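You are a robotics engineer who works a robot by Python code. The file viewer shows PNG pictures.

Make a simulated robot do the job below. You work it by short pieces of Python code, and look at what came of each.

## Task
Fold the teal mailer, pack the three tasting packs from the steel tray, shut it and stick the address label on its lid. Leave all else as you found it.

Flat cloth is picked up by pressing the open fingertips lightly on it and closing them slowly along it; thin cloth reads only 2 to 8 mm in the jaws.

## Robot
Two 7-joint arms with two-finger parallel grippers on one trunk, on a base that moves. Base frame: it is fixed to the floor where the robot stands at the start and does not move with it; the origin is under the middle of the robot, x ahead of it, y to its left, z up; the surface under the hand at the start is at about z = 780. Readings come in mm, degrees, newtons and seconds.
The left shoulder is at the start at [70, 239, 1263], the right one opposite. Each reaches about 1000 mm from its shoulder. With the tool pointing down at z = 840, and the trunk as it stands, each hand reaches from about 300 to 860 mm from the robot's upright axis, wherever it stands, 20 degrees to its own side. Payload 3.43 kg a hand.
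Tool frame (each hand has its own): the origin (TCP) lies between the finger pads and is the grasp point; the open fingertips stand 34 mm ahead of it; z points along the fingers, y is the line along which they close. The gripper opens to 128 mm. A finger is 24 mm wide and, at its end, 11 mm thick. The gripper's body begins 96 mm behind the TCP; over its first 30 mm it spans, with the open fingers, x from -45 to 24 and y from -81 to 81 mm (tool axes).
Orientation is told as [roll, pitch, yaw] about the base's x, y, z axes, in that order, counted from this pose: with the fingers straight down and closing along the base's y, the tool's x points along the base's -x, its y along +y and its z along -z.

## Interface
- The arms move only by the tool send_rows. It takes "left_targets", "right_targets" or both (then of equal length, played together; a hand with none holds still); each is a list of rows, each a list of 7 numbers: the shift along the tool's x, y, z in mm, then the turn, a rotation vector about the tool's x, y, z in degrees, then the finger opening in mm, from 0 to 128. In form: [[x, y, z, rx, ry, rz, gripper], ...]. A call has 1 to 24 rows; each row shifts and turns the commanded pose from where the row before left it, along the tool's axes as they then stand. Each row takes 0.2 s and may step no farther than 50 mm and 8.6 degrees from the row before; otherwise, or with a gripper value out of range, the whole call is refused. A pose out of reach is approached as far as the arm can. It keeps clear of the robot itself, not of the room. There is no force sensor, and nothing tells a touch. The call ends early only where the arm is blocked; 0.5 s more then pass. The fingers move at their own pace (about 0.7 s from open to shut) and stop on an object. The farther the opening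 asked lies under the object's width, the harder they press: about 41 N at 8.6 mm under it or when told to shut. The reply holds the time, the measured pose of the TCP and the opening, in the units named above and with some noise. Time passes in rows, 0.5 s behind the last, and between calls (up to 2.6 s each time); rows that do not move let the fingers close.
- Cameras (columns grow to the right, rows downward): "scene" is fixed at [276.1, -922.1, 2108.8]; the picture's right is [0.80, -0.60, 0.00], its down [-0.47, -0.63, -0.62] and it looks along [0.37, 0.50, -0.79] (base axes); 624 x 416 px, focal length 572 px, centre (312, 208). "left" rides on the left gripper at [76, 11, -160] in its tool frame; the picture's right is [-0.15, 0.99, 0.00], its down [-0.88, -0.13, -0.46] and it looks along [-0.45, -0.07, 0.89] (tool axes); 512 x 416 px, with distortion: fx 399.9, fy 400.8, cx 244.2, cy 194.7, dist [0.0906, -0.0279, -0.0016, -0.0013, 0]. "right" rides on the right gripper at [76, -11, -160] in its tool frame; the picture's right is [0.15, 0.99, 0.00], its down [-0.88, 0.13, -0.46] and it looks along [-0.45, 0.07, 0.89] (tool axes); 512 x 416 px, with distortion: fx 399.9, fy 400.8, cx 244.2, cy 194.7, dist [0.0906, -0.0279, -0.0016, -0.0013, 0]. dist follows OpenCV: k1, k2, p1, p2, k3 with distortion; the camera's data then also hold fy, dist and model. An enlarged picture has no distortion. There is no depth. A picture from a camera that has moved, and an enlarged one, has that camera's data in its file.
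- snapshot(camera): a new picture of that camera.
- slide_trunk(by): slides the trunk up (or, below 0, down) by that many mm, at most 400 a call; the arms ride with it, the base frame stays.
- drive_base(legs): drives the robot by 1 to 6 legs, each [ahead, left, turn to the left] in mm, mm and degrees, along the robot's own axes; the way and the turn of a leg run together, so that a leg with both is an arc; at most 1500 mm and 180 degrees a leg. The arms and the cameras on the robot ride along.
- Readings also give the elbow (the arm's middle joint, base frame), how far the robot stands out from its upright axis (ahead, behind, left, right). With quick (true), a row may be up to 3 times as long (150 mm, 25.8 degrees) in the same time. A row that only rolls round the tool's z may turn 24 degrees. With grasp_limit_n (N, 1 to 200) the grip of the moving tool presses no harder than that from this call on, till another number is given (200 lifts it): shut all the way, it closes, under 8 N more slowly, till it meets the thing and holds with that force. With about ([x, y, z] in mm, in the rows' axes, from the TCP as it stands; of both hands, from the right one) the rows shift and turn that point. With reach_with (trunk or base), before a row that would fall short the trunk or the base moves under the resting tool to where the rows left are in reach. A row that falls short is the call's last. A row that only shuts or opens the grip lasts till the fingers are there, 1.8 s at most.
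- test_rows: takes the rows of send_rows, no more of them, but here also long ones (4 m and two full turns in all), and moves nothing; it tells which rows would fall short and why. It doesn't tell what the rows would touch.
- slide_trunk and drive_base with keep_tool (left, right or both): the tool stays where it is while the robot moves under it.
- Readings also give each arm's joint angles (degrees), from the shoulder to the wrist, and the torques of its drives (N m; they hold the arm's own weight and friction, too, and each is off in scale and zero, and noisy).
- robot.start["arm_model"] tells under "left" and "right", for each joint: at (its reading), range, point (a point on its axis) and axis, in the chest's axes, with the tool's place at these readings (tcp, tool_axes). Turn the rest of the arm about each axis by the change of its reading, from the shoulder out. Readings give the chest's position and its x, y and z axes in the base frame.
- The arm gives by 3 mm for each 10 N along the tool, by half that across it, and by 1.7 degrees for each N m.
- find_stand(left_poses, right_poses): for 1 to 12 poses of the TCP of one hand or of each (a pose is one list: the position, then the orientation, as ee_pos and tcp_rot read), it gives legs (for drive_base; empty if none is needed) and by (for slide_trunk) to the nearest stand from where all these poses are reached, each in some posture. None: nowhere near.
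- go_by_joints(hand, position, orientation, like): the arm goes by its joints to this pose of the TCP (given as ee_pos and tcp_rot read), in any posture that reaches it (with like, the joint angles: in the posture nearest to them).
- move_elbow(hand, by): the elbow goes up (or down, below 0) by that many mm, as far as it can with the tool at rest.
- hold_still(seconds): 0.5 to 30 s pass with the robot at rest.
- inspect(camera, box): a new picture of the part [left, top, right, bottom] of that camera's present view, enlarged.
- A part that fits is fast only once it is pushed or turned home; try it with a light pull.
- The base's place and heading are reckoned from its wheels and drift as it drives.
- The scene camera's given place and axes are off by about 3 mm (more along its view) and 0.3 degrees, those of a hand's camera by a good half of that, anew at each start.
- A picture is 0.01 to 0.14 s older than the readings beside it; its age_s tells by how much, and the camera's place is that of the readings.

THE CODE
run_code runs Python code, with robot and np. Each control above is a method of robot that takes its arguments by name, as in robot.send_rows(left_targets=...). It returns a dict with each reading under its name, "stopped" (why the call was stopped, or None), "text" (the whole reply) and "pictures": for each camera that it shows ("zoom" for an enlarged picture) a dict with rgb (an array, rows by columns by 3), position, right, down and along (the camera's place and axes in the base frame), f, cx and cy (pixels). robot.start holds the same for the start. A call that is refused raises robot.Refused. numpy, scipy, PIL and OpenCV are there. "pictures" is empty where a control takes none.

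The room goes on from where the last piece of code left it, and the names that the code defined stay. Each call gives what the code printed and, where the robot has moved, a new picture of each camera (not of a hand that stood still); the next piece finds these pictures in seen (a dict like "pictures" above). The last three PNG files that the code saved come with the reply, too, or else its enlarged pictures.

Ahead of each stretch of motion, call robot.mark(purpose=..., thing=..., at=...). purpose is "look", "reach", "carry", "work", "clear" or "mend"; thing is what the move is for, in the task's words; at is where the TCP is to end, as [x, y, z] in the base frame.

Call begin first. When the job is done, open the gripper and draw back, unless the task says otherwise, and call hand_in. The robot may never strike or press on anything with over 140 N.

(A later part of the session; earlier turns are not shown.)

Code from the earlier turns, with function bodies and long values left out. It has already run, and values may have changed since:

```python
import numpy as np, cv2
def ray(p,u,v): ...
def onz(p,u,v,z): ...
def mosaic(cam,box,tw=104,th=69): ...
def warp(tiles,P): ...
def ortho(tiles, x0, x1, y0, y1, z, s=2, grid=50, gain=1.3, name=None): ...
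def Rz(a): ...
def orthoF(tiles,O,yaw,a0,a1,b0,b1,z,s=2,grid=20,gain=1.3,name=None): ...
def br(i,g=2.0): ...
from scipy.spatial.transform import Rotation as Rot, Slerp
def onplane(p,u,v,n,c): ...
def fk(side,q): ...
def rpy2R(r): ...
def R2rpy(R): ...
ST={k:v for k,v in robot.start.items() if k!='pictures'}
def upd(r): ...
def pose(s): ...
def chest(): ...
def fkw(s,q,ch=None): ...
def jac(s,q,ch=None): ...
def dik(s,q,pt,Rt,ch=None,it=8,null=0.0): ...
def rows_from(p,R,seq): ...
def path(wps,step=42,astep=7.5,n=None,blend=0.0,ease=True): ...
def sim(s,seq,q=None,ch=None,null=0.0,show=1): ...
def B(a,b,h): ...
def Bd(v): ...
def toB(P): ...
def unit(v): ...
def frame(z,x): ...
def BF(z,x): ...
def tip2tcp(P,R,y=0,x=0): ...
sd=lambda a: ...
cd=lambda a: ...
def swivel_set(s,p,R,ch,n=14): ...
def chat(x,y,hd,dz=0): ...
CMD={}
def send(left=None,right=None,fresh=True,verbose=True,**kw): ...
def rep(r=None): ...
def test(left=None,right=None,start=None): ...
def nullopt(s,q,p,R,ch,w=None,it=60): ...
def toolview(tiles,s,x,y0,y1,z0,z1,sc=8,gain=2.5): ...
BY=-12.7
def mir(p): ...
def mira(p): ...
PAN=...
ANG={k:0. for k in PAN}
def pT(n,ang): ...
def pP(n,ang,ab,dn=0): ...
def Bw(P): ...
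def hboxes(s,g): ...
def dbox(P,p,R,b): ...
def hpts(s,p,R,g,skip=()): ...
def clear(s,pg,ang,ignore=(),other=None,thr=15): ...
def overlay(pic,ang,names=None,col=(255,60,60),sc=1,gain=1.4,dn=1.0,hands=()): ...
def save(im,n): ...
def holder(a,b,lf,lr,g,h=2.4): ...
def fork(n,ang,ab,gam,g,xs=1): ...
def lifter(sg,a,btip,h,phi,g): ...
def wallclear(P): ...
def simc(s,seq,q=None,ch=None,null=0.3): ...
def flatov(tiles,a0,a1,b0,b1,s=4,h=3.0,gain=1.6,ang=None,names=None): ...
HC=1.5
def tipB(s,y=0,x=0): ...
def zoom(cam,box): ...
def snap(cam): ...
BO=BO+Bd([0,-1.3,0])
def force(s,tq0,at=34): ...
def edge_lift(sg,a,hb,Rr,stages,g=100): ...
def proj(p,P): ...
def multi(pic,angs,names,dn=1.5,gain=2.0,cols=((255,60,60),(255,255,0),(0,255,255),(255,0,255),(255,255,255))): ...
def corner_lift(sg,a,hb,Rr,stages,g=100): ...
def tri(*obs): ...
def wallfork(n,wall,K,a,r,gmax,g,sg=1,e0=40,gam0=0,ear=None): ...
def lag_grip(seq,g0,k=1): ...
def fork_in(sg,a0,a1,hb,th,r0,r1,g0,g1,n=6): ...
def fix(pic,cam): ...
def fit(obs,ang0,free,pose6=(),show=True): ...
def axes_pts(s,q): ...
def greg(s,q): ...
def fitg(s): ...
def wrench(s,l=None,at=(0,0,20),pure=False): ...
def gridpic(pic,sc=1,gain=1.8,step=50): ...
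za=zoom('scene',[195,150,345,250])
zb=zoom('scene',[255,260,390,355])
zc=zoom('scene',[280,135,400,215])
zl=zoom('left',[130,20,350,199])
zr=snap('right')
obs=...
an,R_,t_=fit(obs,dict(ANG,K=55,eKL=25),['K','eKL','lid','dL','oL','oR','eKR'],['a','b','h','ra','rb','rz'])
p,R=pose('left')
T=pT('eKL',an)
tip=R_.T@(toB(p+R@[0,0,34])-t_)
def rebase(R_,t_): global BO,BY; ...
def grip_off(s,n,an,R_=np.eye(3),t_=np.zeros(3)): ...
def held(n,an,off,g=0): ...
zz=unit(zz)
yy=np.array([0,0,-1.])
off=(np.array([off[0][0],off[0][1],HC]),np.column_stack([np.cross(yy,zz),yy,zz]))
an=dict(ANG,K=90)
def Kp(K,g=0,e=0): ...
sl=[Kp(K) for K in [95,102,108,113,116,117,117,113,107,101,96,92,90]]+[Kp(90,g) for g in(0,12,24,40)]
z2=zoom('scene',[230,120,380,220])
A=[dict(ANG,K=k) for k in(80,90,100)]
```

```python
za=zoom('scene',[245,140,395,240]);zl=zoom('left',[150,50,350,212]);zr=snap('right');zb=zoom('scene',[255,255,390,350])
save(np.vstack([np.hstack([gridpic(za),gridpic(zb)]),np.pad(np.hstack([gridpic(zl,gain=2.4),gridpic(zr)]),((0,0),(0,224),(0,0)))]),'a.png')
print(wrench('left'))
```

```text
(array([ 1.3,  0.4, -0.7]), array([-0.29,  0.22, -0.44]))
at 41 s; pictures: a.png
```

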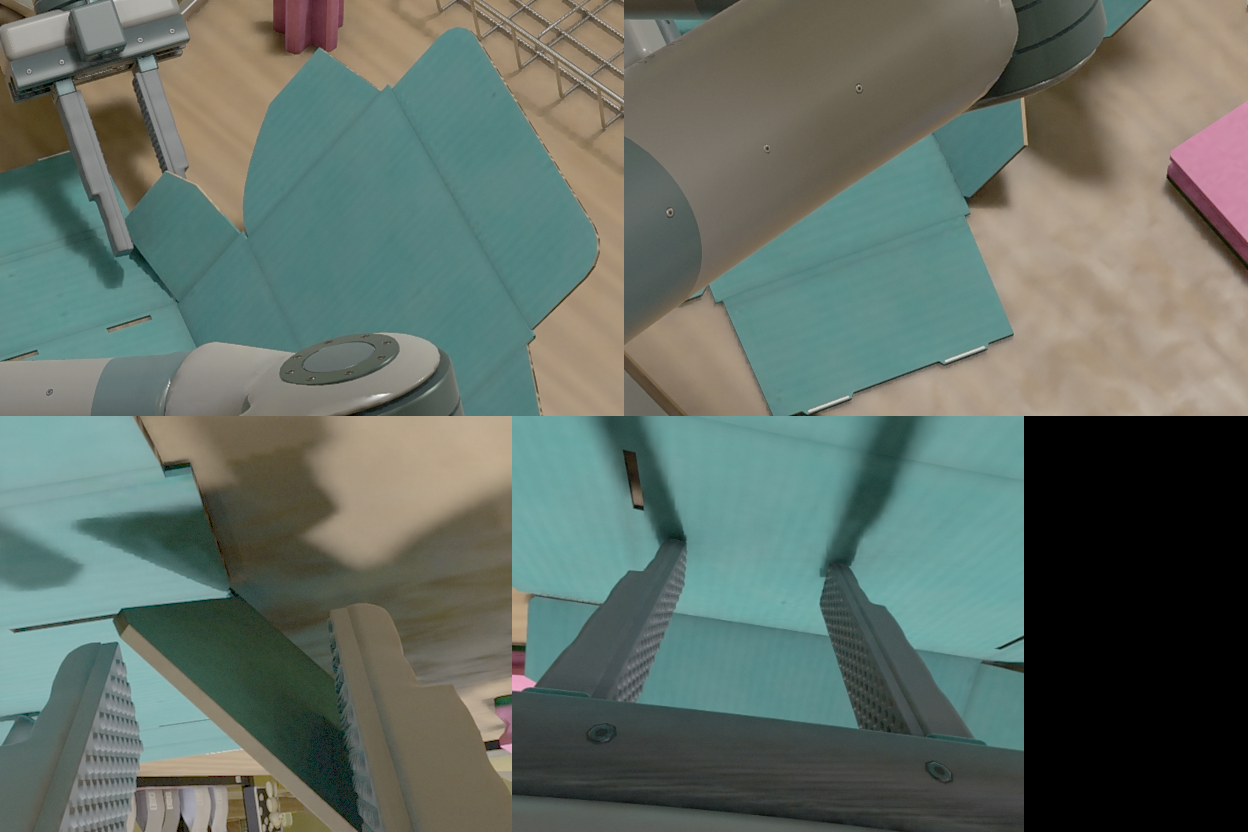

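```python
obs=[(za,107,330,'base',(25.5,116.3),1.5),(za,151,317,'base',(58,116.3),1.5),(za,178,301,'eKL',(82,120.5),1.5),(za,243,233,'K',(157.3,120.5),1.5),(za,167,173,'eKL',(139,195),1.5),(za,195,185,'eKL',(151,170),1.5),
(za,320,49,'dL',(279,181),1.5),(za,271,104,'dL',(223,181),1.5),(za,388,85,'lid',(311,112.5),1.5),(za,535,339,'lid',(311,-112.5),1.5),(za,598,251,'tuck',(376,-101),1.5),
(zb,1013-624,334,'iR',(73.3,-284.5),1.5),(zb,969-624,213,'oR',(80.7,-203),1.5),(zb,1025-624,146,'eKR',(139,-195),1.5),
(zl,121,611-416,'eKL',(82,190.5),0),(zl,232,596-416,'eKL',(82,120.5),0),(zl,13,631-416,'base',(25.5,116.3),1.5),(zl,190,465-416,'oL',(80.7,203),1.5),
(zr,630-512,450-416,'base',(-58,-116.8),1.5),(zr,638-512,509-416,'base',(-25.5,-116.8),1.5),(zr,982-512,661-416,'K',(81,120.5),1.5),(zr,535-512,595-416,'eKR',(82,-190.5),1.5)]
an,R_,t_=fit(obs,dict(ANG,K=55,eKL=25),['K','eKL','lid','dL','tuck','eKR'],['a','b','rz'])
```

```text
{'K': 48.8, 'eKL': 19.1, 'lid': -0.3, 'dL': -0.7, 'tuck': 0.8, 'eKR': -0.5, 'a': -1.2, 'b': -0.2, 'rz': 0.0} res [0.6 0.9 0.5 1.9 2.8 1.6 0.4 1.  0.5 0.7 1.7 1.1 0.7 0.2 1.  0.5 0.9 2.
 2.3 1.4 2.4 1.1]
at 41 s; pictures: none, as the robot has not moved
```

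```python
zl0=zoom('left',[180,100,320,214]);za0=zoom('scene',[300,135,400,202])
r=upd(robot.hold_still(seconds=8))
zl1=zoom('left',[180,100,320,214]);za1=zoom('scene',[300,135,400,202])
def diff(a,b): 
    g=lambda z:br(z['rgb'],2).mean(2)
    return np.stack([g(a),g(b),g(b)],-1).astype(np.uint8)
save(np.hstack([diff(zl0,zl1),diff(za0,za1)]),'a.png')
```

```text
at 49 s; pictures: scene, a.png
```

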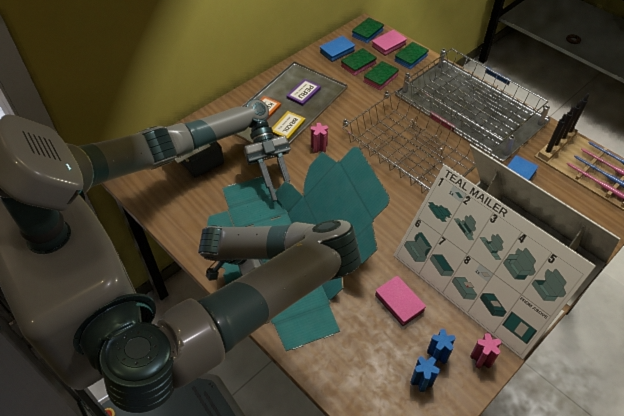

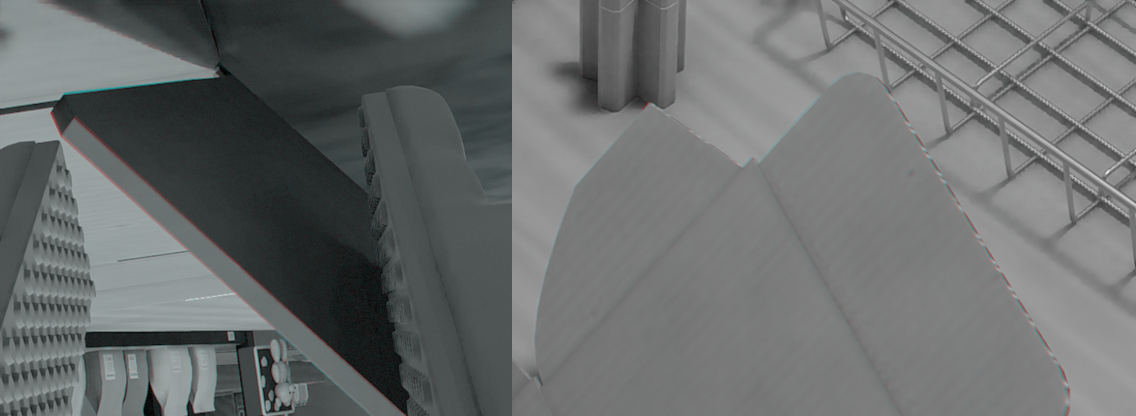

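```python
p,R,_=CMD['left']
robot.mark(purpose='clear',thing='teal mailer: let go of the back-left ear',at=[float(v) for v in p+Bd([8,0,0])])
r=send([(p+Bd([2,0,0]),R,50),(p+Bd([5,0,0]),R,60),(p+Bd([7,0,0]),R,70),(p+Bd([8,0,0]),R,80)],fresh=False)
za=zoom('scene',[245,140,395,240]);zl=zoom('left',[170,80,370,242])
save(np.hstack([gridpic(za),gridpic(zl,gain=2.4)]),'a.png')
```

```text
t 49.9 stopped None
["left joints allow a turn about the tool's z of: [60.0, -280.0]"]
left [865.7   5.3 826. ] B [ 88.2 186.8  46. ] rpy [0.1, -60.3, -105.4] g 79.8 err [ 0.9  0.9 -1.2] 0.2deg 
   q [48.8, 26.6, -34.1, 39.0, 99.9, -99.3, -107.2] el [588.0, 171.7, 1023.7] tq [26.1, 7.36, 4.81, 4.69, 0.65, -1.0, 0.0]
right [ 695.8 -203.5  816.5] B [-20.5 -59.5  36.5] rpy [0.1, -37.1, -12.7] g 69.7 err [0.6 1.3 7.6] 1.1deg 
   q [79.8, -2.7, -124.8, 111.8, 40.6, -91.7, 141.7] el [690.8, -437.9, 1169.5] tq [12.56, -3.63, 2.81, 1.9, 1.5, 2.66, -0.01]
base [204.6, -243.3, -0.1] chest [209.0, -240.9, 1262.8]
at 50 s; pictures: scene, left, a.png
```

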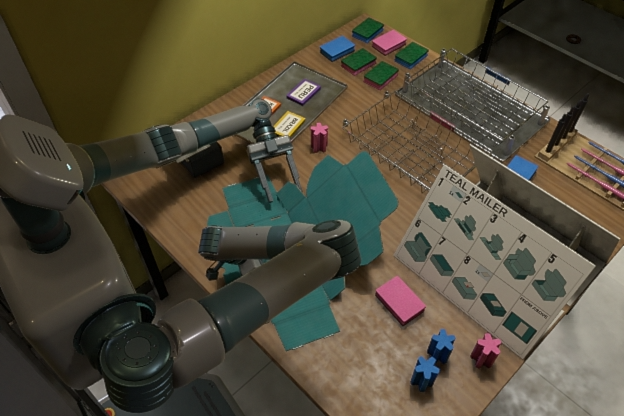

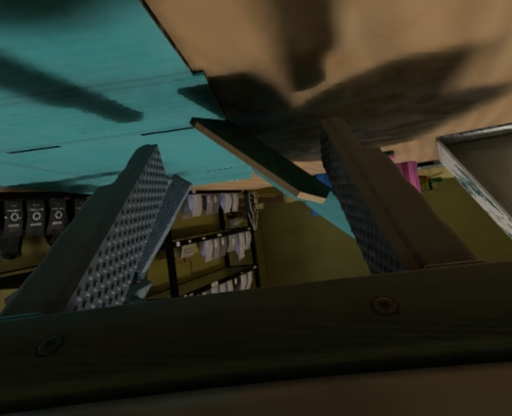

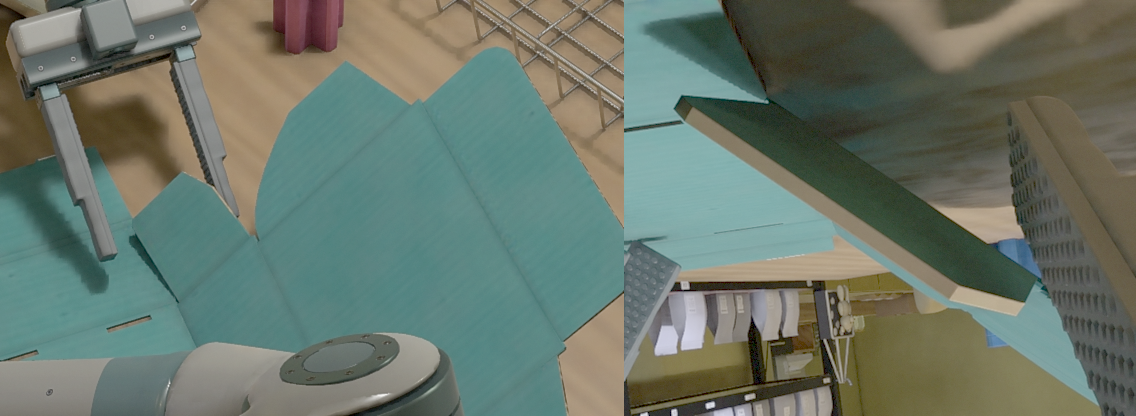

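```python
obs=[(za,107,330,'base',(25.5,116.3),1.5),(za,151,317,'base',(58,116.3),1.5),(za,178,301,'eKL',(82,120.5),1.5),(za,255,237,'K',(157.3,120.5),1.5),(za,183,173,'eKL',(139,195),1.5),(za,133,221,'eKL',(86,195),1.5),
(za,345,62,'dL',(279,181),1.5),(za,290,113,'dL',(223,181),1.5),(za,419,99,'lid',(311,112.5),1.5),(za,564,351,'lid',(311,-112.5),1.5),
(zl,687-624,114,'eKL',(86,195),0),(zl,770-624,102,'eKL',(82,120.5),0),(zl,954-624,294,'eKL',(139,195),0),(zl,1021-624,309,'eKL',(151,170),0),(zl,1036-624,281,'eKL',(154.5,122),-1.5)]
an,R_,t_=fit(obs,dict(ANG,K=45,eKL=15),['K','eKL','lid','dL'],['a','b'])
```

```text
{'K': 41.4, 'eKL': 13.5, 'lid': -0.6, 'dL': -0.6, 'a': -1.2, 'b': -1.6} res [0.6 0.3 1.6 1.8 1.4 1.8 0.6 1.3 0.6 0.  1.2 2.8 0.5 1.  1.4]
at 50 s; pictures: none, as the robot has not moved
```

```python
ANG.update(K=41.4,eKL=13.5);BO=BO+Bd([-1.2,-0.6,0])
def boxpts(lo,hi,st=10):
    ax=[np.linspace(l,h,max(2,int((h-l)/st)+1)) for l,h in zip(lo,hi)];return np.stack(np.meshgrid(*ax),-1).reshape(-1,3)
OBS={'star':boxpts((1044,74,780),(1100,130,872)),'disp':boxpts((655,225,780),(797,352,856)),'tray':boxpts((870,150,780),(1250,420,800),20),
'sponge':boxpts((855,-530,780),(945,-405,815)),'stars2':boxpts((730,-720,780),(930,-590,875),15),'card':np.array([[984+t*130+u*0.12*300,-355+t*16-u*300,780+t*280] for t in np.linspace(0,1,15) for u in np.linspace(0,1.5,15)])}
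def clear2(s,pg,ang,ignore=(),other=None,thr=15):
    res=clear(s,pg,ang,ignore,other,thr);p,R,g=pg
    for n,P in OBS.items():
        ds={k:dbox(P,p,R,b).min() for k,b in hboxes(s,g).items()};k=min(ds,key=ds.get)
        if ds[k]<thr+15: res[n]=(k,round(float(ds[k])))
    if 'other' in res and res['other'][1]>60: del res['other']
    return res
def fpts(g,which=(1,-1)):
    out=[]
    for sg in which:
        for z in np.r_[np.arange(34,-11,-3.)]:
            for x in(-12,0,12):
                out+=[(x,sg*g/2,z),(x,sg*(g/2+10.5),z)]
        for z in np.arange(-11,-96,-3.):
            for x in(-12,0,12): out+=[(x,sg*g/2,z),(x,sg*(g/2+16.5),z)]
    return np.array(out,float)
def touch(n,an,ab,R,g=0,side=-1,gap=0,which=(1,-1),y=0,pans=None):
    """put the fingertip over flat point ab of panel n so that the fingers just touch its outer (side -1) or inner face"""
    T=pT(n,an);Rw=Rz(BY)@T[:3,:3];c=Bw(pP(n,an,ab));p=c-R@[0,y,34.];nrm=Rw[:,2]
    L=(fpts(g,which)@R.T+p-c)@Rw;q=L[:,:2]+np.array(ab)
    polys=[np.array(PAN[m][3],np.float32) for m in(pans or [n])]
    ins=np.array([any(cv2.pointPolygonTest(pl,(float(u),float(v)),False)>=0 for pl in polys) for u,v in q])
    d=(L[ins,2].max()+1.5+gap) if side<0 else (L[ins,2].min()-1.5-gap)
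    return p-nrm*d,R,g
def azel(az,el,roll=0,xdown=True):
    """tool whose wrist lies from the tip in azimuth az (0=+a, 90=+b) and elevation el; camera on the lower/outer side if xdown"""
    up=np.array([cd(el)*cd(az),cd(el)*sd(az),sd(el)]);x=np.array([sd(el)*cd(az),sd(el)*sd(az),-cd(el)])*(1 if xdown else -1)
    return BF(-up,x)@Rot.from_euler('z',roll,degrees=True).as_matrix()
def hold2(a,b,sgn,lean,g,h):
    R=azel(90*sgn,90-lean)
    C=np.array([[x,0,34] for x in(-12,12)],float)@R.T;tip=B(a,b,h);tip[2]+=(R@[0,0,34])[2]-C[:,2].min()
    return tip-R@[0,0,34],R,g
H2=hold2(0,-238,-1,12,96,-4.5)
Ks=[41.4,50,60,70,80,90,100,110,120,130,140,150,158,165,171,175]
def pushK(K,gap=0):
    az=np.interp(K,[41,90,175],[113,92,90]);el=np.interp(K,[41,90,130,175],[24,32,50,66])
    return touch('dL',dict(ANG,K=K),(79.3+np.interp(K,[41,90,175],[140,136,132]),140),azel(az,el),gap=gap,pans=['dL','lid'])
q=ST['left_joint angles']
for K in Ks:
    an=dict(ANG,K=K);W=pushK(K);q,e=dik('left',q,W[0],W[1],it=12,null=0.1)
    print(K,toB(W[0]+W[1]@[0,0,34]).round(),clear2('left',W,an,('dL','lid'),H2),clear2('right',H2,an,('iR','bR'),thr=30),q.round(),round(e),round(wallclear(fkw('left',q)[2][3])))
```

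```text
41.4 [216. 140.  58.] {'star': ('body', 6), 'tray': ('cam', 18)} {'oR': ('f-', 24.8), 'table': -4.5} [  53.   19.  -25.   28.   99.  -84. -100.] 0 344
50 [207. 140.  76.] {'star': ('body', 21)} {'oR': ('f-', 24.8), 'table': -4.5} [ 54.  20. -24.  31.  96. -88. -98.] 0 340
60 [186. 140. 100.] {} {'oR': ('f-', 24.8), 'table': -4.5} [ 53.  22. -24.  39.  95. -92. -93.] 0 324
70 [161. 140. 118.] {} {'oR': ('f-', 24.8), 'table': -4.5} [ 51.  24. -25.  47.  96. -95. -90.] 0 306
80 [131. 140. 131.] {} {'oR': ('f-', 24.8), 'table': -4.5} [ 50.  27. -27.  54.  98. -98. -87.] 0 285
90 [ 99. 140. 138.] {} {'oR': ('f-', 24.8), 'table': -4.5} [  49.   30.  -29.   60.  100. -100.  -86.] 0 263
100 [ 70. 140. 137.] {} {'oR': ('f-', 24.8), 'table': -4.5} [ 46.  35. -32.  71. 101. -97. -81.] 0 230
110 [ 47. 140. 133.] {} {'oR': ('f-', 24.8), 'table': -4.5} [ 45.  39. -35.  79. 101. -94. -77.] 0 205
120 [ 25. 140. 126.] {} {'oR': ('f-', 24.8), 'table': -4.5} [ 44.  43. -38.  86. 100. -91. -74.] 0 182
130 [  4. 140. 114.] {} {'oR': ('f-', 24.8), 'table': -4.5} [ 44.  46. -42.  92.  98. -88. -71.] 0 164
140 [-14. 140.  98.] {} {'oR': ('f-', 24.8), 'table': -4.5} [ 43.  49. -45.  96.  96. -86. -70.] 0 149
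150 [-30. 140.  79.] {} {'oR': ('f-', 24.8), 'table': -4.5} [ 43.  51. -48. 100.  93. -83. -68.] 0 140
158 [-40. 140.  61.] {} {'oR': ('f-', 24.8), 'table': -4.5} [ 43.  52. -51. 102.  90. -81. -67.] 0 135
165 [-46. 140.  45.] {} {'oR': ('f-', 24.8), 'table': -4.5} [ 43.  52. -54. 103.  88. -80. -65.] 0 133
171 [-50. 140.  30.] {} {'oR': ('f-', 24.8), 'table': -4.5} [ 43.  52. -56. 104.  85. -79. -64.] 0 134
175 [-52. 140.  20.] {'oL': ('f-', 14.0)} {'oR': ('f-', 24.8), 'table': -4.5} [ 43.  52. -58. 104.  84. -78. -64.] 0 135
at 50 s; pictures: none, as the robot has not moved
```

```python
res=[]
an=dict(ANG)
for s_ in(112,125,138):
  for az in(105,115,125):
    for el in(22,30):
      for roll in(-30,0,30):
        W=touch('dL',an,(79.3+s_,138),azel(az,el,roll),gap=8,pans=['dL','lid'])
        c=clear2('left',W,an,('dL','lid'),thr=40)
        m=min([v[1] if isinstance(v,tuple) else v for v in c.values()]+[40])
        q,e=dik('left',ST['left_joint angles'],W[0],W[1],it=8)
        res.append((m,s_,az,el,roll,toB(W[0]+W[1]@[0,0,34]).round(),c,round(q[3]),round(e)))
res.sort(key=lambda t:-t[0])
for x in res[:14]: print(x)
```

```text
(30.2, 138, 125, 30, 30, array([225., 138.,  45.]), {'eKL': ('body', 30.2), 'table': 31.0, 'star': ('cam', 45), 'tray': ('cam', 34)}, 54, 0)
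(27, 112, 115, 30, 30, array([193., 138.,  41.]), {'eKL': ('f-r', 32.3), 'table': 27.7, 'star': ('cam', 40), 'tray': ('cam', 27)}, 48, 0)
(27.0, 125, 125, 30, 30, array([211., 138.,  41.]), {'eKL': ('body', 34.4), 'table': 27.0, 'star': ('body', 48), 'tray': ('cam', 30)}, 57, 0)
(26, 125, 115, 30, 30, array([207., 138.,  46.]), {'table': 32.1, 'star': ('cam', 26), 'tray': ('cam', 31)}, 44, 0)
(24.7, 112, 125, 30, 30, array([196., 138.,  38.]), {'eKL': ('f-r', 26.0), 'table': 24.7, 'tray': ('cam', 25)}, 61, 0)
(20, 125, 125, 30, 0, array([215., 138.,  36.]), {'eKL': ('body', 32.7), 'iL': ('cam', 36.6), 'table': 25.7, 'star': ('body', 34), 'tray': ('cam', 20)}, 55, 0)
(20, 138, 125, 30, 0, array([232., 138.,  37.]), {'eKL': ('body', 28.0), 'table': 26.4, 'star': ('body', 20), 'tray': ('cam', 22)}, 50, 0)
(18.6, 125, 125, 30, -30, array([219., 138.,  32.]), {'iL': ('cam', 28.4), 'table': 18.6, 'star': ('body', 21), 'tray': ('cam', 24)}, 53, 0)
(18, 112, 115, 30, 0, array([195., 138.,  40.]), {'eKL': ('f-r', 33.0), 'table': 29.3, 'star': ('body', 31), 'tray': ('cam', 18)}, 47, 0)
(18, 138, 115, 22, 30, array([215., 138.,  56.]), {'table': 30.2, 'star': ('cam', 19), 'tray': ('cam', 18)}, 33, 0)
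(17, 112, 115, 30, -30, array([200., 138.,  34.]), {'eKL': ('f-r', 34.0), 'table': 20.2, 'star': ('body', 19), 'tray': ('cam', 17)}, 44, 0)
(17, 112, 125, 30, 0, array([200., 138.,  34.]), {'eKL': ('f-r', 26.1), 'iL': ('cam', 33.4), 'table': 23.5, 'star': ('body', 47), 'tray': ('cam', 17)}, 59, 0)
(16.4, 112, 125, 30, -30, array([203., 138.,  30.]), {'eKL': ('f-r', 26.4), 'iL': ('cam', 25.7), 'table': 16.4, 'star': ('body', 33), 'tray': ('cam', 20)}, 58, 0)
(16, 138, 125, 22, 30, array([218., 138.,  53.]), {'eKL': ('body', 29.2), 'table': 27.0, 'star': ('body', 41), 'tray': ('cam', 16)}, 52, 0)
at 50 s; pictures: none, as the robot has not moved
```

```python
def pushK(K,gap=0):
    az=np.interp(K,[41,80,175],[119,94,90]);el=np.interp(K,[41,90,130,175],[29,32,50,66]);ro=np.interp(K,[41,80],[30,0])
    return touch('dL',dict(ANG,K=K),(79.3+np.interp(K,[41,80,175],[122,134,132]),139),azel(az,el,ro),gap=gap,pans=['dL','lid'])
def back(W,d,g=None): return (W[0]-W[1][:,2]*d,W[1],W[2] if g is None else g)
def chk(s,seq,an,ignore=(),other=None,thr=12):
    for i,w in enumerate(seq):
        o=other[min(i,len(other)-1)] if isinstance(other,list) else other
        c=clear2(s,w,an[i] if isinstance(an,list) else an,ignore,o,thr)
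        if c: print(' ',s,i,toB(w[0]+w[1]@[0,0,34]).round(),c)
W0=(*pose('left'),80);Wk=pushK(41.4,gap=7)
sl=path([W0,back(W0,62,70),back(Wk,75,0),Wk],step=26,astep=7,blend=25)
Hn=(*pose('right'),70);H2u=hold2(0,-238,-1,12,96,14)
sr=path([(CMD['right'][0],Hn[1],70),(Hn[0]+[0,0,25],Hn[1],70),(H2u[0]+Bd([0,40,35]),H2u[1],96),H2u],step=35,blend=25)+path([H2u,H2],n=3)
print(len(sl),len(sr));chk('left',sl,ANG,other=sr);chk('right',sr,ANG,thr=10);print(test(sl,sr))
```

```text
11 19
  left 0 [ 89. 171.  36.] {'eKL': ('f+', 6.9), 'tray': ('cam', 12)}
  left 1 [ 90. 192.  48.] {'eKL': ('f+', 9.4), 'tray': ('cam', 24)}
  left 7 [178. 184.  73.] {'dL': ('f+', 6.1)}
  left 8 [189. 166.  62.] {'dL': ('f+', 5.8)}
  left 9 [199. 147.  50.] {'dL': ('f+r', 4.4)}
  left 10 [204. 139.  45.] {'dL': ('f+r', 4.4), 'tray': ('cam', 27)}
  right 16 [  -0. -238.   11.] {'iR': ('f-', 7.4), 'table': 8.6}
  right 17 [  -0. -238.    2.] {'iR': ('f+', -1.1), 'table': -0.4}
  right 18 [  -0. -238.   -2.] {'iR': ('f+', -4.3), 'table': -4.5}
every row is in reach
at 50 s; pictures: scene
```

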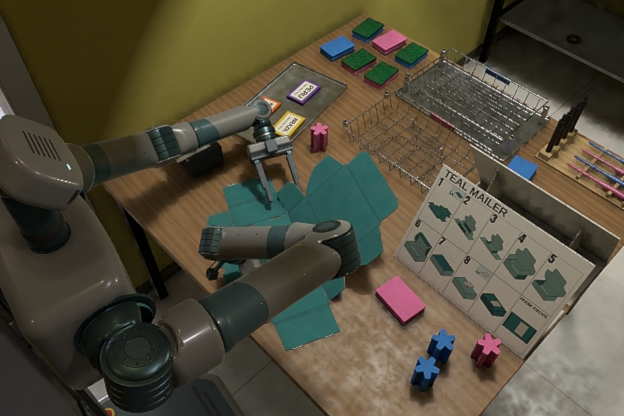

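```python
sl=path([W0,back(W0,62,70),back(Wk,75,0),Wk],step=26,astep=7,blend=25,n=17)
robot.mark(purpose='reach',thing='teal mailer: finger behind the lid, other hand on the side panel',at=[float(v) for v in Wk[0]])
r=send(sl,sr,fresh=False)
print(wrench('right',at=(12,0,34),pure=True))
z2=zoom('scene',[200,130,410,270])
save(np.hstack([overlay(snap('right'),ANG),overlay(z2,ANG)]),'a.png')
```

```text
t 54.8 stopped None
["left joints allow a turn about the tool's z of: [50.0, -290.0]", "right joints allow a turn about the tool's z of: [170.0, -210.0]"]
left [956.2 -42.6 842.1] B [189.4 165.   62.1] rpy [41.5, -49.5, -126.1] g 0.1 err [-0.  -0.   0.5] 0.2deg 
   q [44.2, 25.8, -30.0, 51.7, 98.5, -72.5, -113.2] el [569.4, 168.2, 1002.2] tq [25.07, 7.57, 6.13, 6.03, 0.75, -0.69, -0.03]
right [ 665.6 -388.9  818.4] B [   0.4 -245.7   38.4] rpy [0.0, -12.0, 74.9] g 95.9 err [ 0.4 -0.6  7.1] 0.2deg 
   q [87.0, 37.8, -125.2, 122.2, 61.4, -49.4, 18.9] el [627.7, -726.7, 1225.2] tq [15.47, -1.93, 2.18, -0.34, -0.13, -0.33, -0.01]
base [204.6, -243.3, -0.1] chest [208.6, -240.8, 1262.4]
(array([  0.8,   2.1, -20.5]), array([-0., -0.,  0.]))
at 55 s; pictures: scene, right, left, a.png
```

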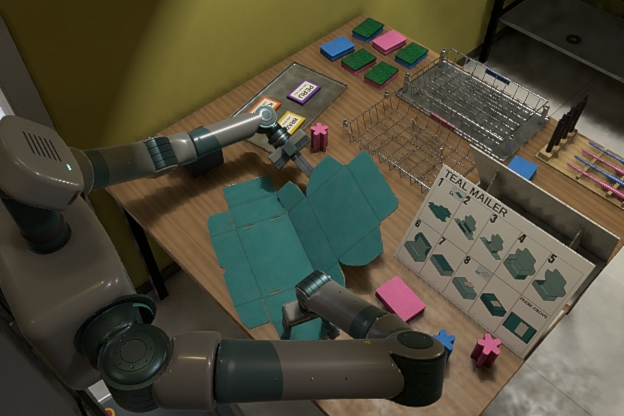

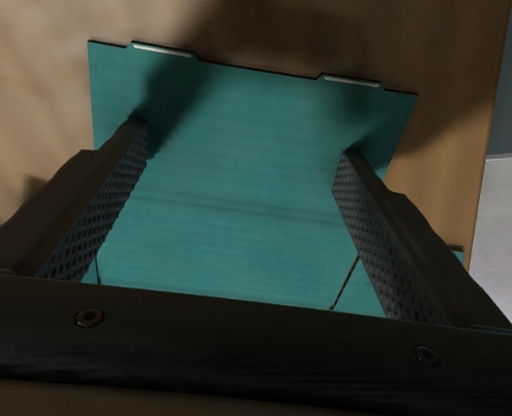

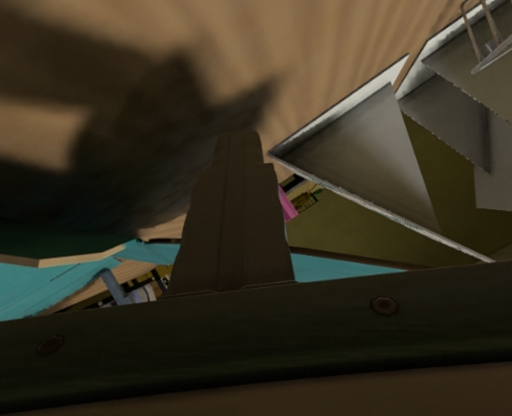

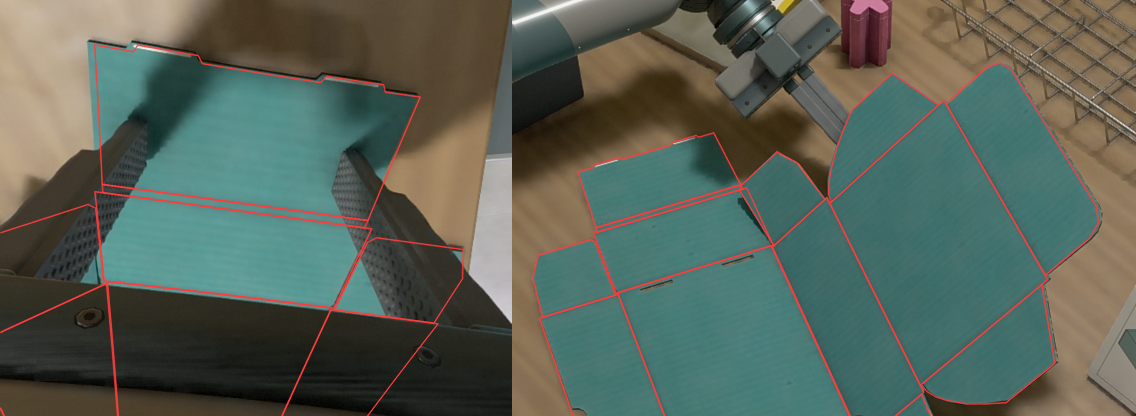

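```python
sl=[pushK(K) for K in [42,47,54,62,70,78,86,94,102,110,118,126,134,142,149,156,162,167,171,174,175]]
print(test(sl))
robot.mark(purpose='work',thing='teal mailer: crease the back wall flat',at=[float(v) for v in sl[-1][0]])
r=send(sl,fresh=False)
print(wrench('left',at=(12,0,34),pure=True),wrench('right',at=(12,0,34),pure=True))
an=dict(ANG,K=175,eKL=3)
z2=zoom('scene',[170,170,380,310])
save(np.hstack([overlay(snap('left'),an),overlay(z2,an)]),'a.png')
```

```text
every row is in reach
t 59.7 stopped None
["left joints allow a turn about the tool's z of: [100.0, -240.0]"]
left [720.5   9.1 830.3] B [-51.6 152.7  50.3] rpy [0.1, -24.2, -105.3] g 0.1 err [-0.1 -0.1 -1. ] 0.2deg 
   q [33.6, 47.3, -42.8, 104.4, 78.1, -87.0, -64.8] el [468.8, 296.5, 1021.4] tq [17.47, 10.27, 8.07, 3.9, 0.13, -0.43, 0.0]
right [ 664.9 -387.1  818. ] B [  -0.7 -244.1   38. ] rpy [0.0, -12.0, 76.0] g 95.9 err [-0.7  1.   6.7] 1.3deg 
   q [87.0, 37.6, -125.4, 121.9, 61.5, -49.0, 17.8] el [628.0, -724.3, 1228.1] tq [16.26, -0.24, 2.31, -2.0, -0.2, -0.8, 0.43]
base [204.6, -243.3, -0.1] chest [208.0, -241.5, 1264.6]
(array([ 0.2, -0.7, -1.3]), array([-0.,  0.,  0.])) (array([  2.6,   0.7, -20.5]), array([-0.,  0., -0.]))
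at 60 s; pictures: scene, left, a.png
```

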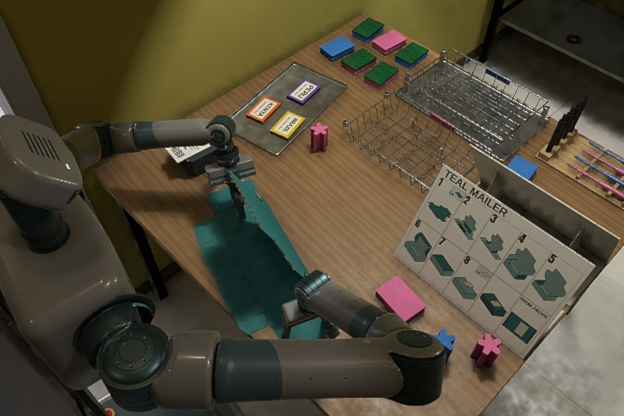

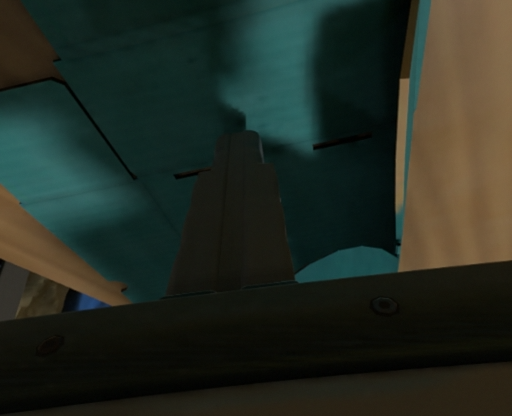

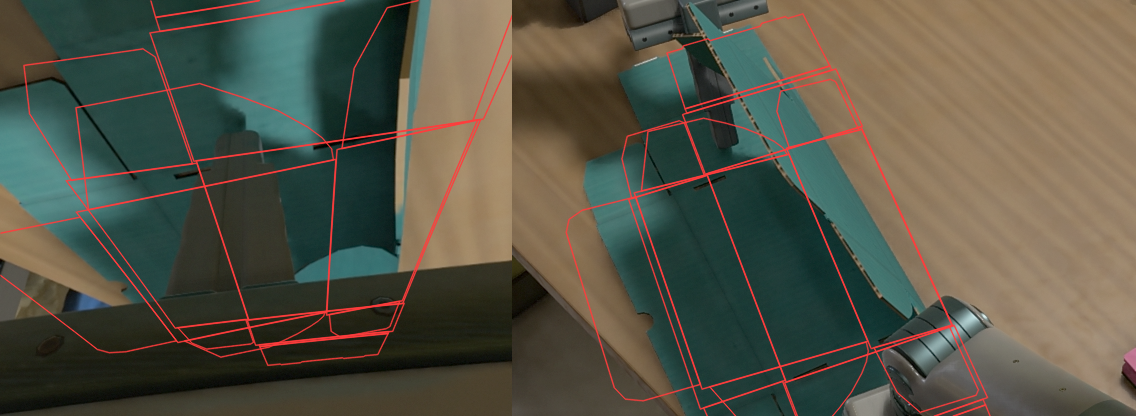

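```python
za=zoom('scene',[185,140,320,230]);zb=zoom('scene',[190,220,340,320]);zl=snap('left');zr=snap('right')
save(np.vstack([np.hstack([gridpic(za),gridpic(zb)]),np.pad(np.hstack([gridpic(zl,gain=2.2),gridpic(zr)]),((0,0),(0,224),(0,0)))]),'a.png')
zc=zoom('scene',[205,155,275,215]);save(gridpic(zc,1.5,2.2),'b.png')
```

```text
at 60 s; pictures: a.png, b.png
```

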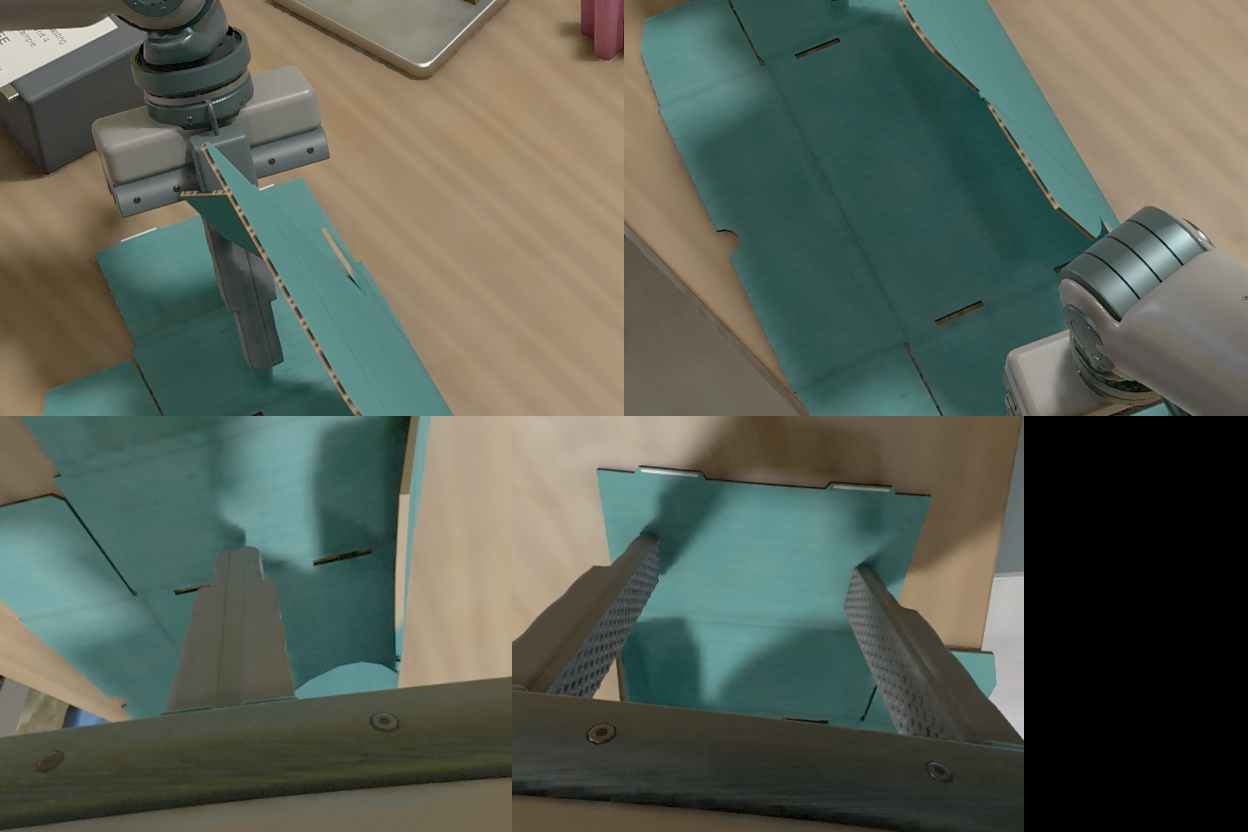

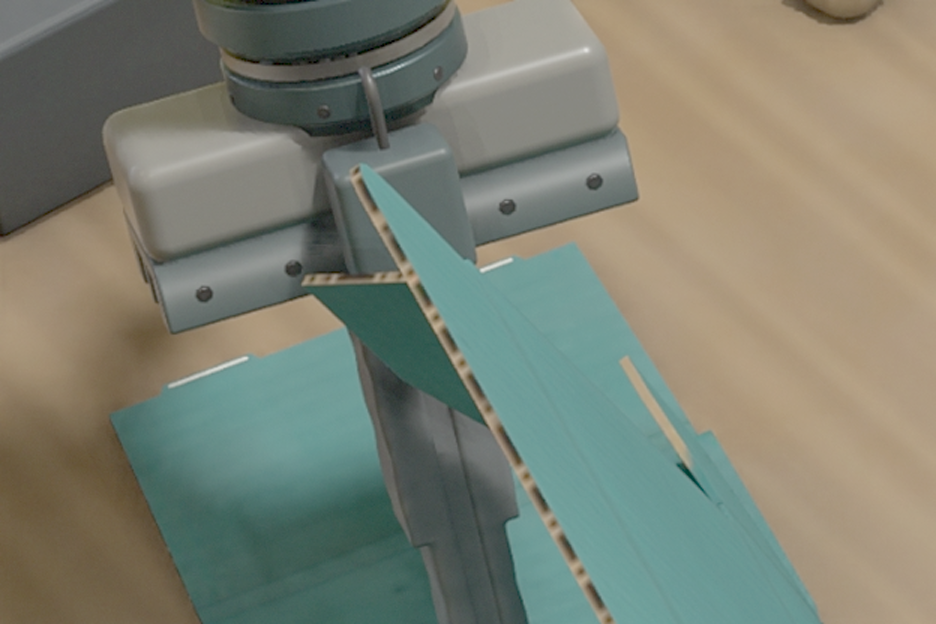

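```python
obs=[(za,182,193,'dL',(279,181),0),(za,95,256,'iL',(-73.3,284.5),1.5),(za,303,179,'iL',(73.3,284.5),1.5),(za,364,262,'oL',(80.7,203),1.5),(za,323,229,'eKL',(139,195),0),(za,353,275,'eKL',(151,170),0),(za,206,145,'tuck',(376,101),0),
(zb,795-624,57,'base',(-58,116.3),1.5),(zb,839-624,40,'base',(-25.5,116.3),1.5),(zb,936-624,322,'base',(-58,-116.8),1.5),(zb,982-624,304,'base',(-25.5,-116.8),1.5),(zb,983-624,97,'lid',(311,-110),0),(zb,1057-624,209,'dR',(279,-181),0),
(zl,314,563-416,'base',(25.5,116.3),1.5),(zl,372,551-416,'base',(58,116.3),1.5),(zl,175,592-416,'base',(-58,116.3),1.5),(zl,54,477-416,'oL',(-80.7,203),1.5),(zl,404,494-416,'eKL',(151,170),0),
(zr,598-512,470-416,'iR',(73.3,-284.5),1.5),(zr,930-512,497-416,'iR',(-73.3,-284.5),1.5)]
an,R_,t_=fit(obs,dict(ANG,K=105,eKL=10,dL=50),['K','eKL','lid','dL','tuck','dR'],['a','b','rz'])
rebase(R_,t_);print(clear('left',(*pose('left'),0),an,thr=30))
save(overlay(zoom('scene',[185,140,365,290]),an,sc=1.6,dn=0),'a.png')
```

```text
{'K': 115.6, 'eKL': 1.1, 'lid': -3.7, 'dL': 40.1, 'tuck': 2.7, 'dR': -0.3, 'a': -24.4, 'b': -0.6, 'rz': 5.6} res [ 0.4  3.   2.8  4.3  0.8 22.4  1.1  2.7  2.8  0.8  2.1  0.8  0.5  1.9
  1.7  2.3  1.7 28.1  1.2  1. ]
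{'base': ('f+', 23.6), 'dL': ('body', -6.5), 'oL': ('f-', 12.9), 'table': 14.4}
at 60 s; pictures: a.png
```

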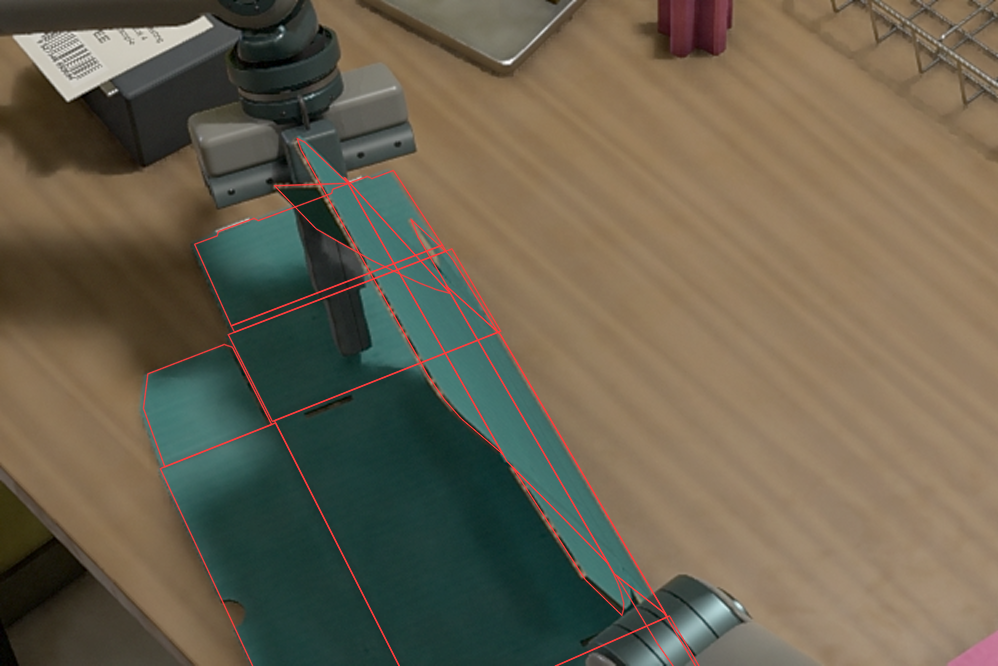

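```python
ANG.update(K=115,eKL=3,lid=-2,dL=38)
def ground(W,h):
    """shift pose W up or down so that the lowest fingertip corner is h above the table"""
    p,R,g=W;C=np.array([[x,sg*y,34] for x in(-12,12) for y in(g/2,g/2+10) for sg in(1,-1)])@R.T+p
    return p+[0,0,BO[2]+h-C[:,2].min()],R,g
Lc=CMD['left'];Lh=ground(Lc,-5.5);print('left tip',toB(Lh[0]+Lh[1]@[0,0,34]).round(1))
Rv=BF([0,0,-1],[1,0,0])   # fingers down, camera to the back
def pressK(K,s,gap=0,b=45,lean=0):
    return touch('K',dict(ANG,K=K),(79.3+s,b),Rv,gap=gap) if False else edgepress('K',dict(ANG,K=K),(79.3+s,b),Rv,(-12,0),gap)
def edgepress(n,an,ab,R,xy,gap=0,g=0,dn=-1.5):
    c=Bw(pP(n,an,ab,dn+np.sign(dn)*gap));return c-R@[xy[0],xy[1],34.],R,g
Rn=(*pose('right'),96);Rk=pressK(115,66,gap=5)
Rmid=Rn[1]@Rot.from_rotvec(Rot.from_matrix(Rn[1].T@Rv).as_rotvec()*0.35).as_matrix()
wps=[CMD['right'],(Rn[0]+[0,0,35],Rn[1],90),(B(125,-255,110),Rmid,40),(B(130,-80,105),Rv,0),(B(112,30,100),Rv,0),Rk]
sr=[CMD['right']]*3+path(wps,step=42,astep=8,blend=30)
sl=path([Lc,Lh],n=4)
print(len(sr));chk('right',sr,ANG,other=Lh,thr=18);print(test(sl,sr))
```

```text
left tip [-13.4 141.6  -0.6]
21
  right 0 [   1. -239.   -2.] {'bR': ('f+', 13.8), 'iR': ('f+', -4.7), 'table': -4.5}
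  right 1 [   1. -239.   -2.] {'bR': ('f+', 13.8), 'iR': ('f+', -4.7), 'table': -4.5}
  right 2 [   1. -239.   -2.] {'bR': ('f+', 13.8), 'iR': ('f+', -4.7), 'table': -4.5}
  right 3 [   1. -238.   22.] {'iR': ('f+', 17.8)}
  right 19 [87. 39. 65.] {'other': ('body', 46)}
  right 20 [69. 45. 64.] {'K': ('f+', 6.5), 'lid': ('f+', 11.0), 'other': ('body', 40)}
every row is in reach
at 60 s; pictures: scene
```

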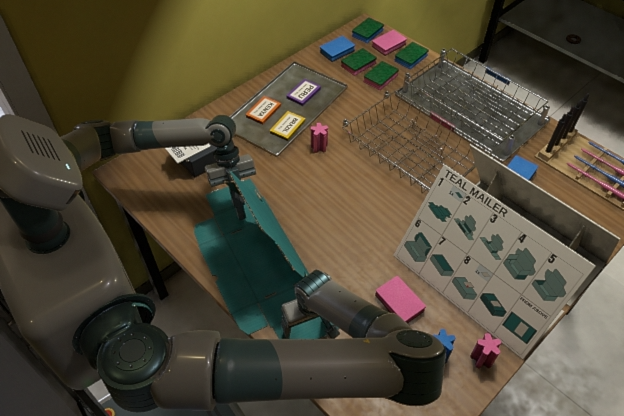

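```python
def pressK(K,s,gap=0,b=32): return edgepress('K',dict(ANG,K=K),(79.3+s,b),Rv,(-12,0),gap)
Rk=pressK(115,66,gap=6)
wps=[CMD['right'],(Rn[0]+[0,0,35],Rn[1],90),(B(125,-255,110),Rmid,40),(B(130,-80,105),Rv,0),(B(112,20,100),Rv,0),Rk]
sr=[CMD['right']]*4+path(wps,step=42,astep=8,blend=30)
robot.mark(purpose='mend',thing='teal mailer: hold it with the left, right finger behind the back wall',at=[float(v) for v in Rk[0]])
r=send(sl,sr,fresh=False)
print(wrench('left',at=(12,0,34),pure=True))
save(np.hstack([overlay(snap('left'),ANG,dn=0,gain=2),overlay(snap('right'),ANG,dn=0,gain=2,hands=['right'])]),'a.png')
save(overlay(zoom('scene',[170,140,380,330]),ANG,sc=1.6,dn=0),'b.png')
```

```text
t 64.7 stopped None
["left joints allow a turn about the tool's z of: [100.0, -250.0]", "right joints allow a turn about the tool's z of: [270.0, -80.0]"]
left [722.1   9.1 819.5] B [-10.5 155.5  39.5] rpy [0.2, -24.4, -105.4] g 0.1 err [1.5 0.2 9.1] 0.4deg 
   q [33.2, 46.7, -43.1, 103.0, 77.8, -86.3, -66.0] el [464.6, 290.8, 1014.3] tq [9.19, 10.87, 2.77, -0.45, -2.97, -0.07, -0.04]
right [ 778.2 -125.4  876.4] B [67.4 32.3 96.4] rpy [0.1, 0.2, 170.6] g 0.0 err [-2.8  0.3 -2.1] 0.3deg 
   q [91.1, -4.0, -116.1, 79.6, 95.9, -64.6, -88.6] el [699.2, -423.2, 1254.7] tq [28.33, -0.64, 8.96, -1.63, 0.0, -0.12, 0.01]
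base [204.6, -243.3, -0.1] chest [208.0, -240.8, 1261.5]
(array([  5.9,  -0. , -23.8]), array([ 0., -0.,  0.]))
at 65 s; pictures: scene, right, left, a.png, b.png
```

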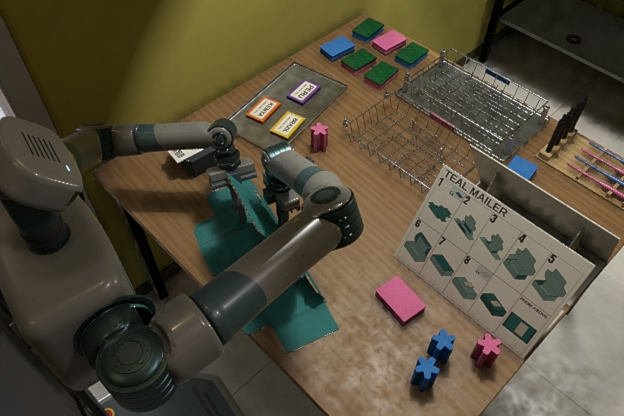

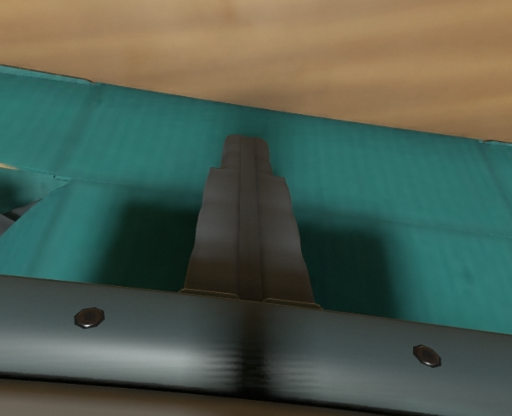

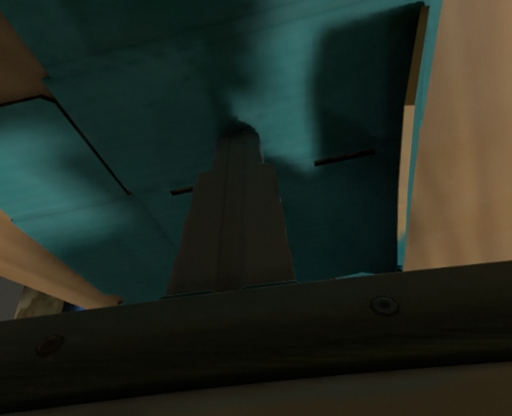

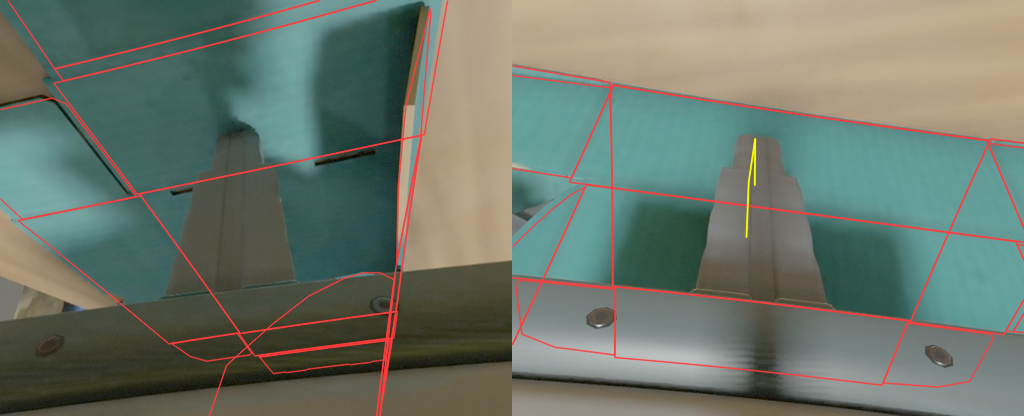

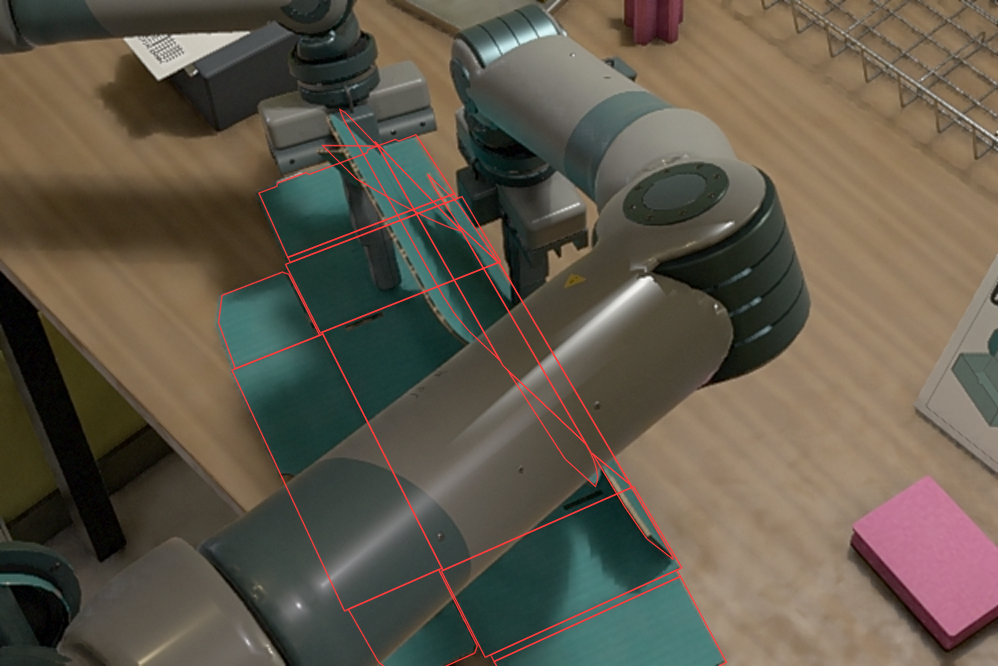

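```python
KS=[(117,66),(121,65),(125,64),(129,63),(131,62.5),(132,62),(132,62),(133,62),(136,61),(141,60),(147,59),(153,58),(159,58),(165,58),(170,58),(174,58),(176,58),(176,58)]
sr=[pressK(K,s) for K,s in KS]
Lm=(*pose('left'),0);Lo=ground((Lm[0]+Bd([0,88,0]),CMD['left'][1],0),-3)
up=lambda W,d:(W[0]+np.array([0,0,d]),W[1],W[2])
sl=[CMD['left']]*4+[up(CMD['left'],10),(Lm[0]+Bd([0,16,10]),Lm[1],0),(Lm[0]+Bd([0,55,14]),Lm[1],0),up(Lo,16),up(Lo,8),up(Lo,3),Lo]
print(test(sl,sr))
robot.mark(purpose='work',thing='teal mailer: crease the back wall flat',at=[float(v) for v in sr[-1][0]])
r=send(sl,sr,fresh={'left':False,'right':True})
print(wrench('left',at=(12,0,34),pure=True),wrench('right',at=(-12,0,34),pure=True))
an=dict(ANG,K=175,lid=0,dL=5)
save(np.hstack([overlay(snap('left'),an,dn=0,gain=2),overlay(snap('right'),an,dn=0,gain=2,hands=['right'])]),'a.png')
save(overlay(zoom('scene',[150,160,360,350]),an,sc=1.6,dn=0),'b.png')
```

```text
every row is in reach
t 68.4 stopped None
["left joints allow a turn about the tool's z of: [90.0, -260.0]", "right joints allow a turn about the tool's z of: [260.0, -80.0]"]
left [739.1  97.  817.9] B [ -8.5 245.   37.9] rpy [0.4, -24.3, -105.4] g 0.1 err [2.  1.5 5. ] 0.5deg 
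   q [32.8, 52.1, -40.4, 94.4, 82.6, -85.9, -78.5] el [451.8, 321.5, 1042.0] tq [9.72, 10.29, 3.32, -0.1, -2.06, -0.15, -0.01]
right [ 748.4 -121.2  833.9] B [37.3 31.5 53.9] rpy [-0.4, 0.0, 170.3] g 0.0 err [ 3.8 -0.5 12.9] 0.4deg 
   q [87.3, -5.1, -118.4, 81.2, 91.6, -61.4, -84.0] el [697.4, -417.9, 1228.7] tq [12.93, -3.84, 1.46, 1.8, 1.15, -0.04, -0.03]
base [204.7, -243.3, -0.1] chest [205.3, -241.7, 1265.7]
(array([  3.4,  -0.5, -20.6]), array([0., 0., 0.])) (array([ -5.7,   0.2, -25. ]), array([-0.,  0.,  0.]))
at 71 s; pictures: scene, right, left, a.png, b.png
```

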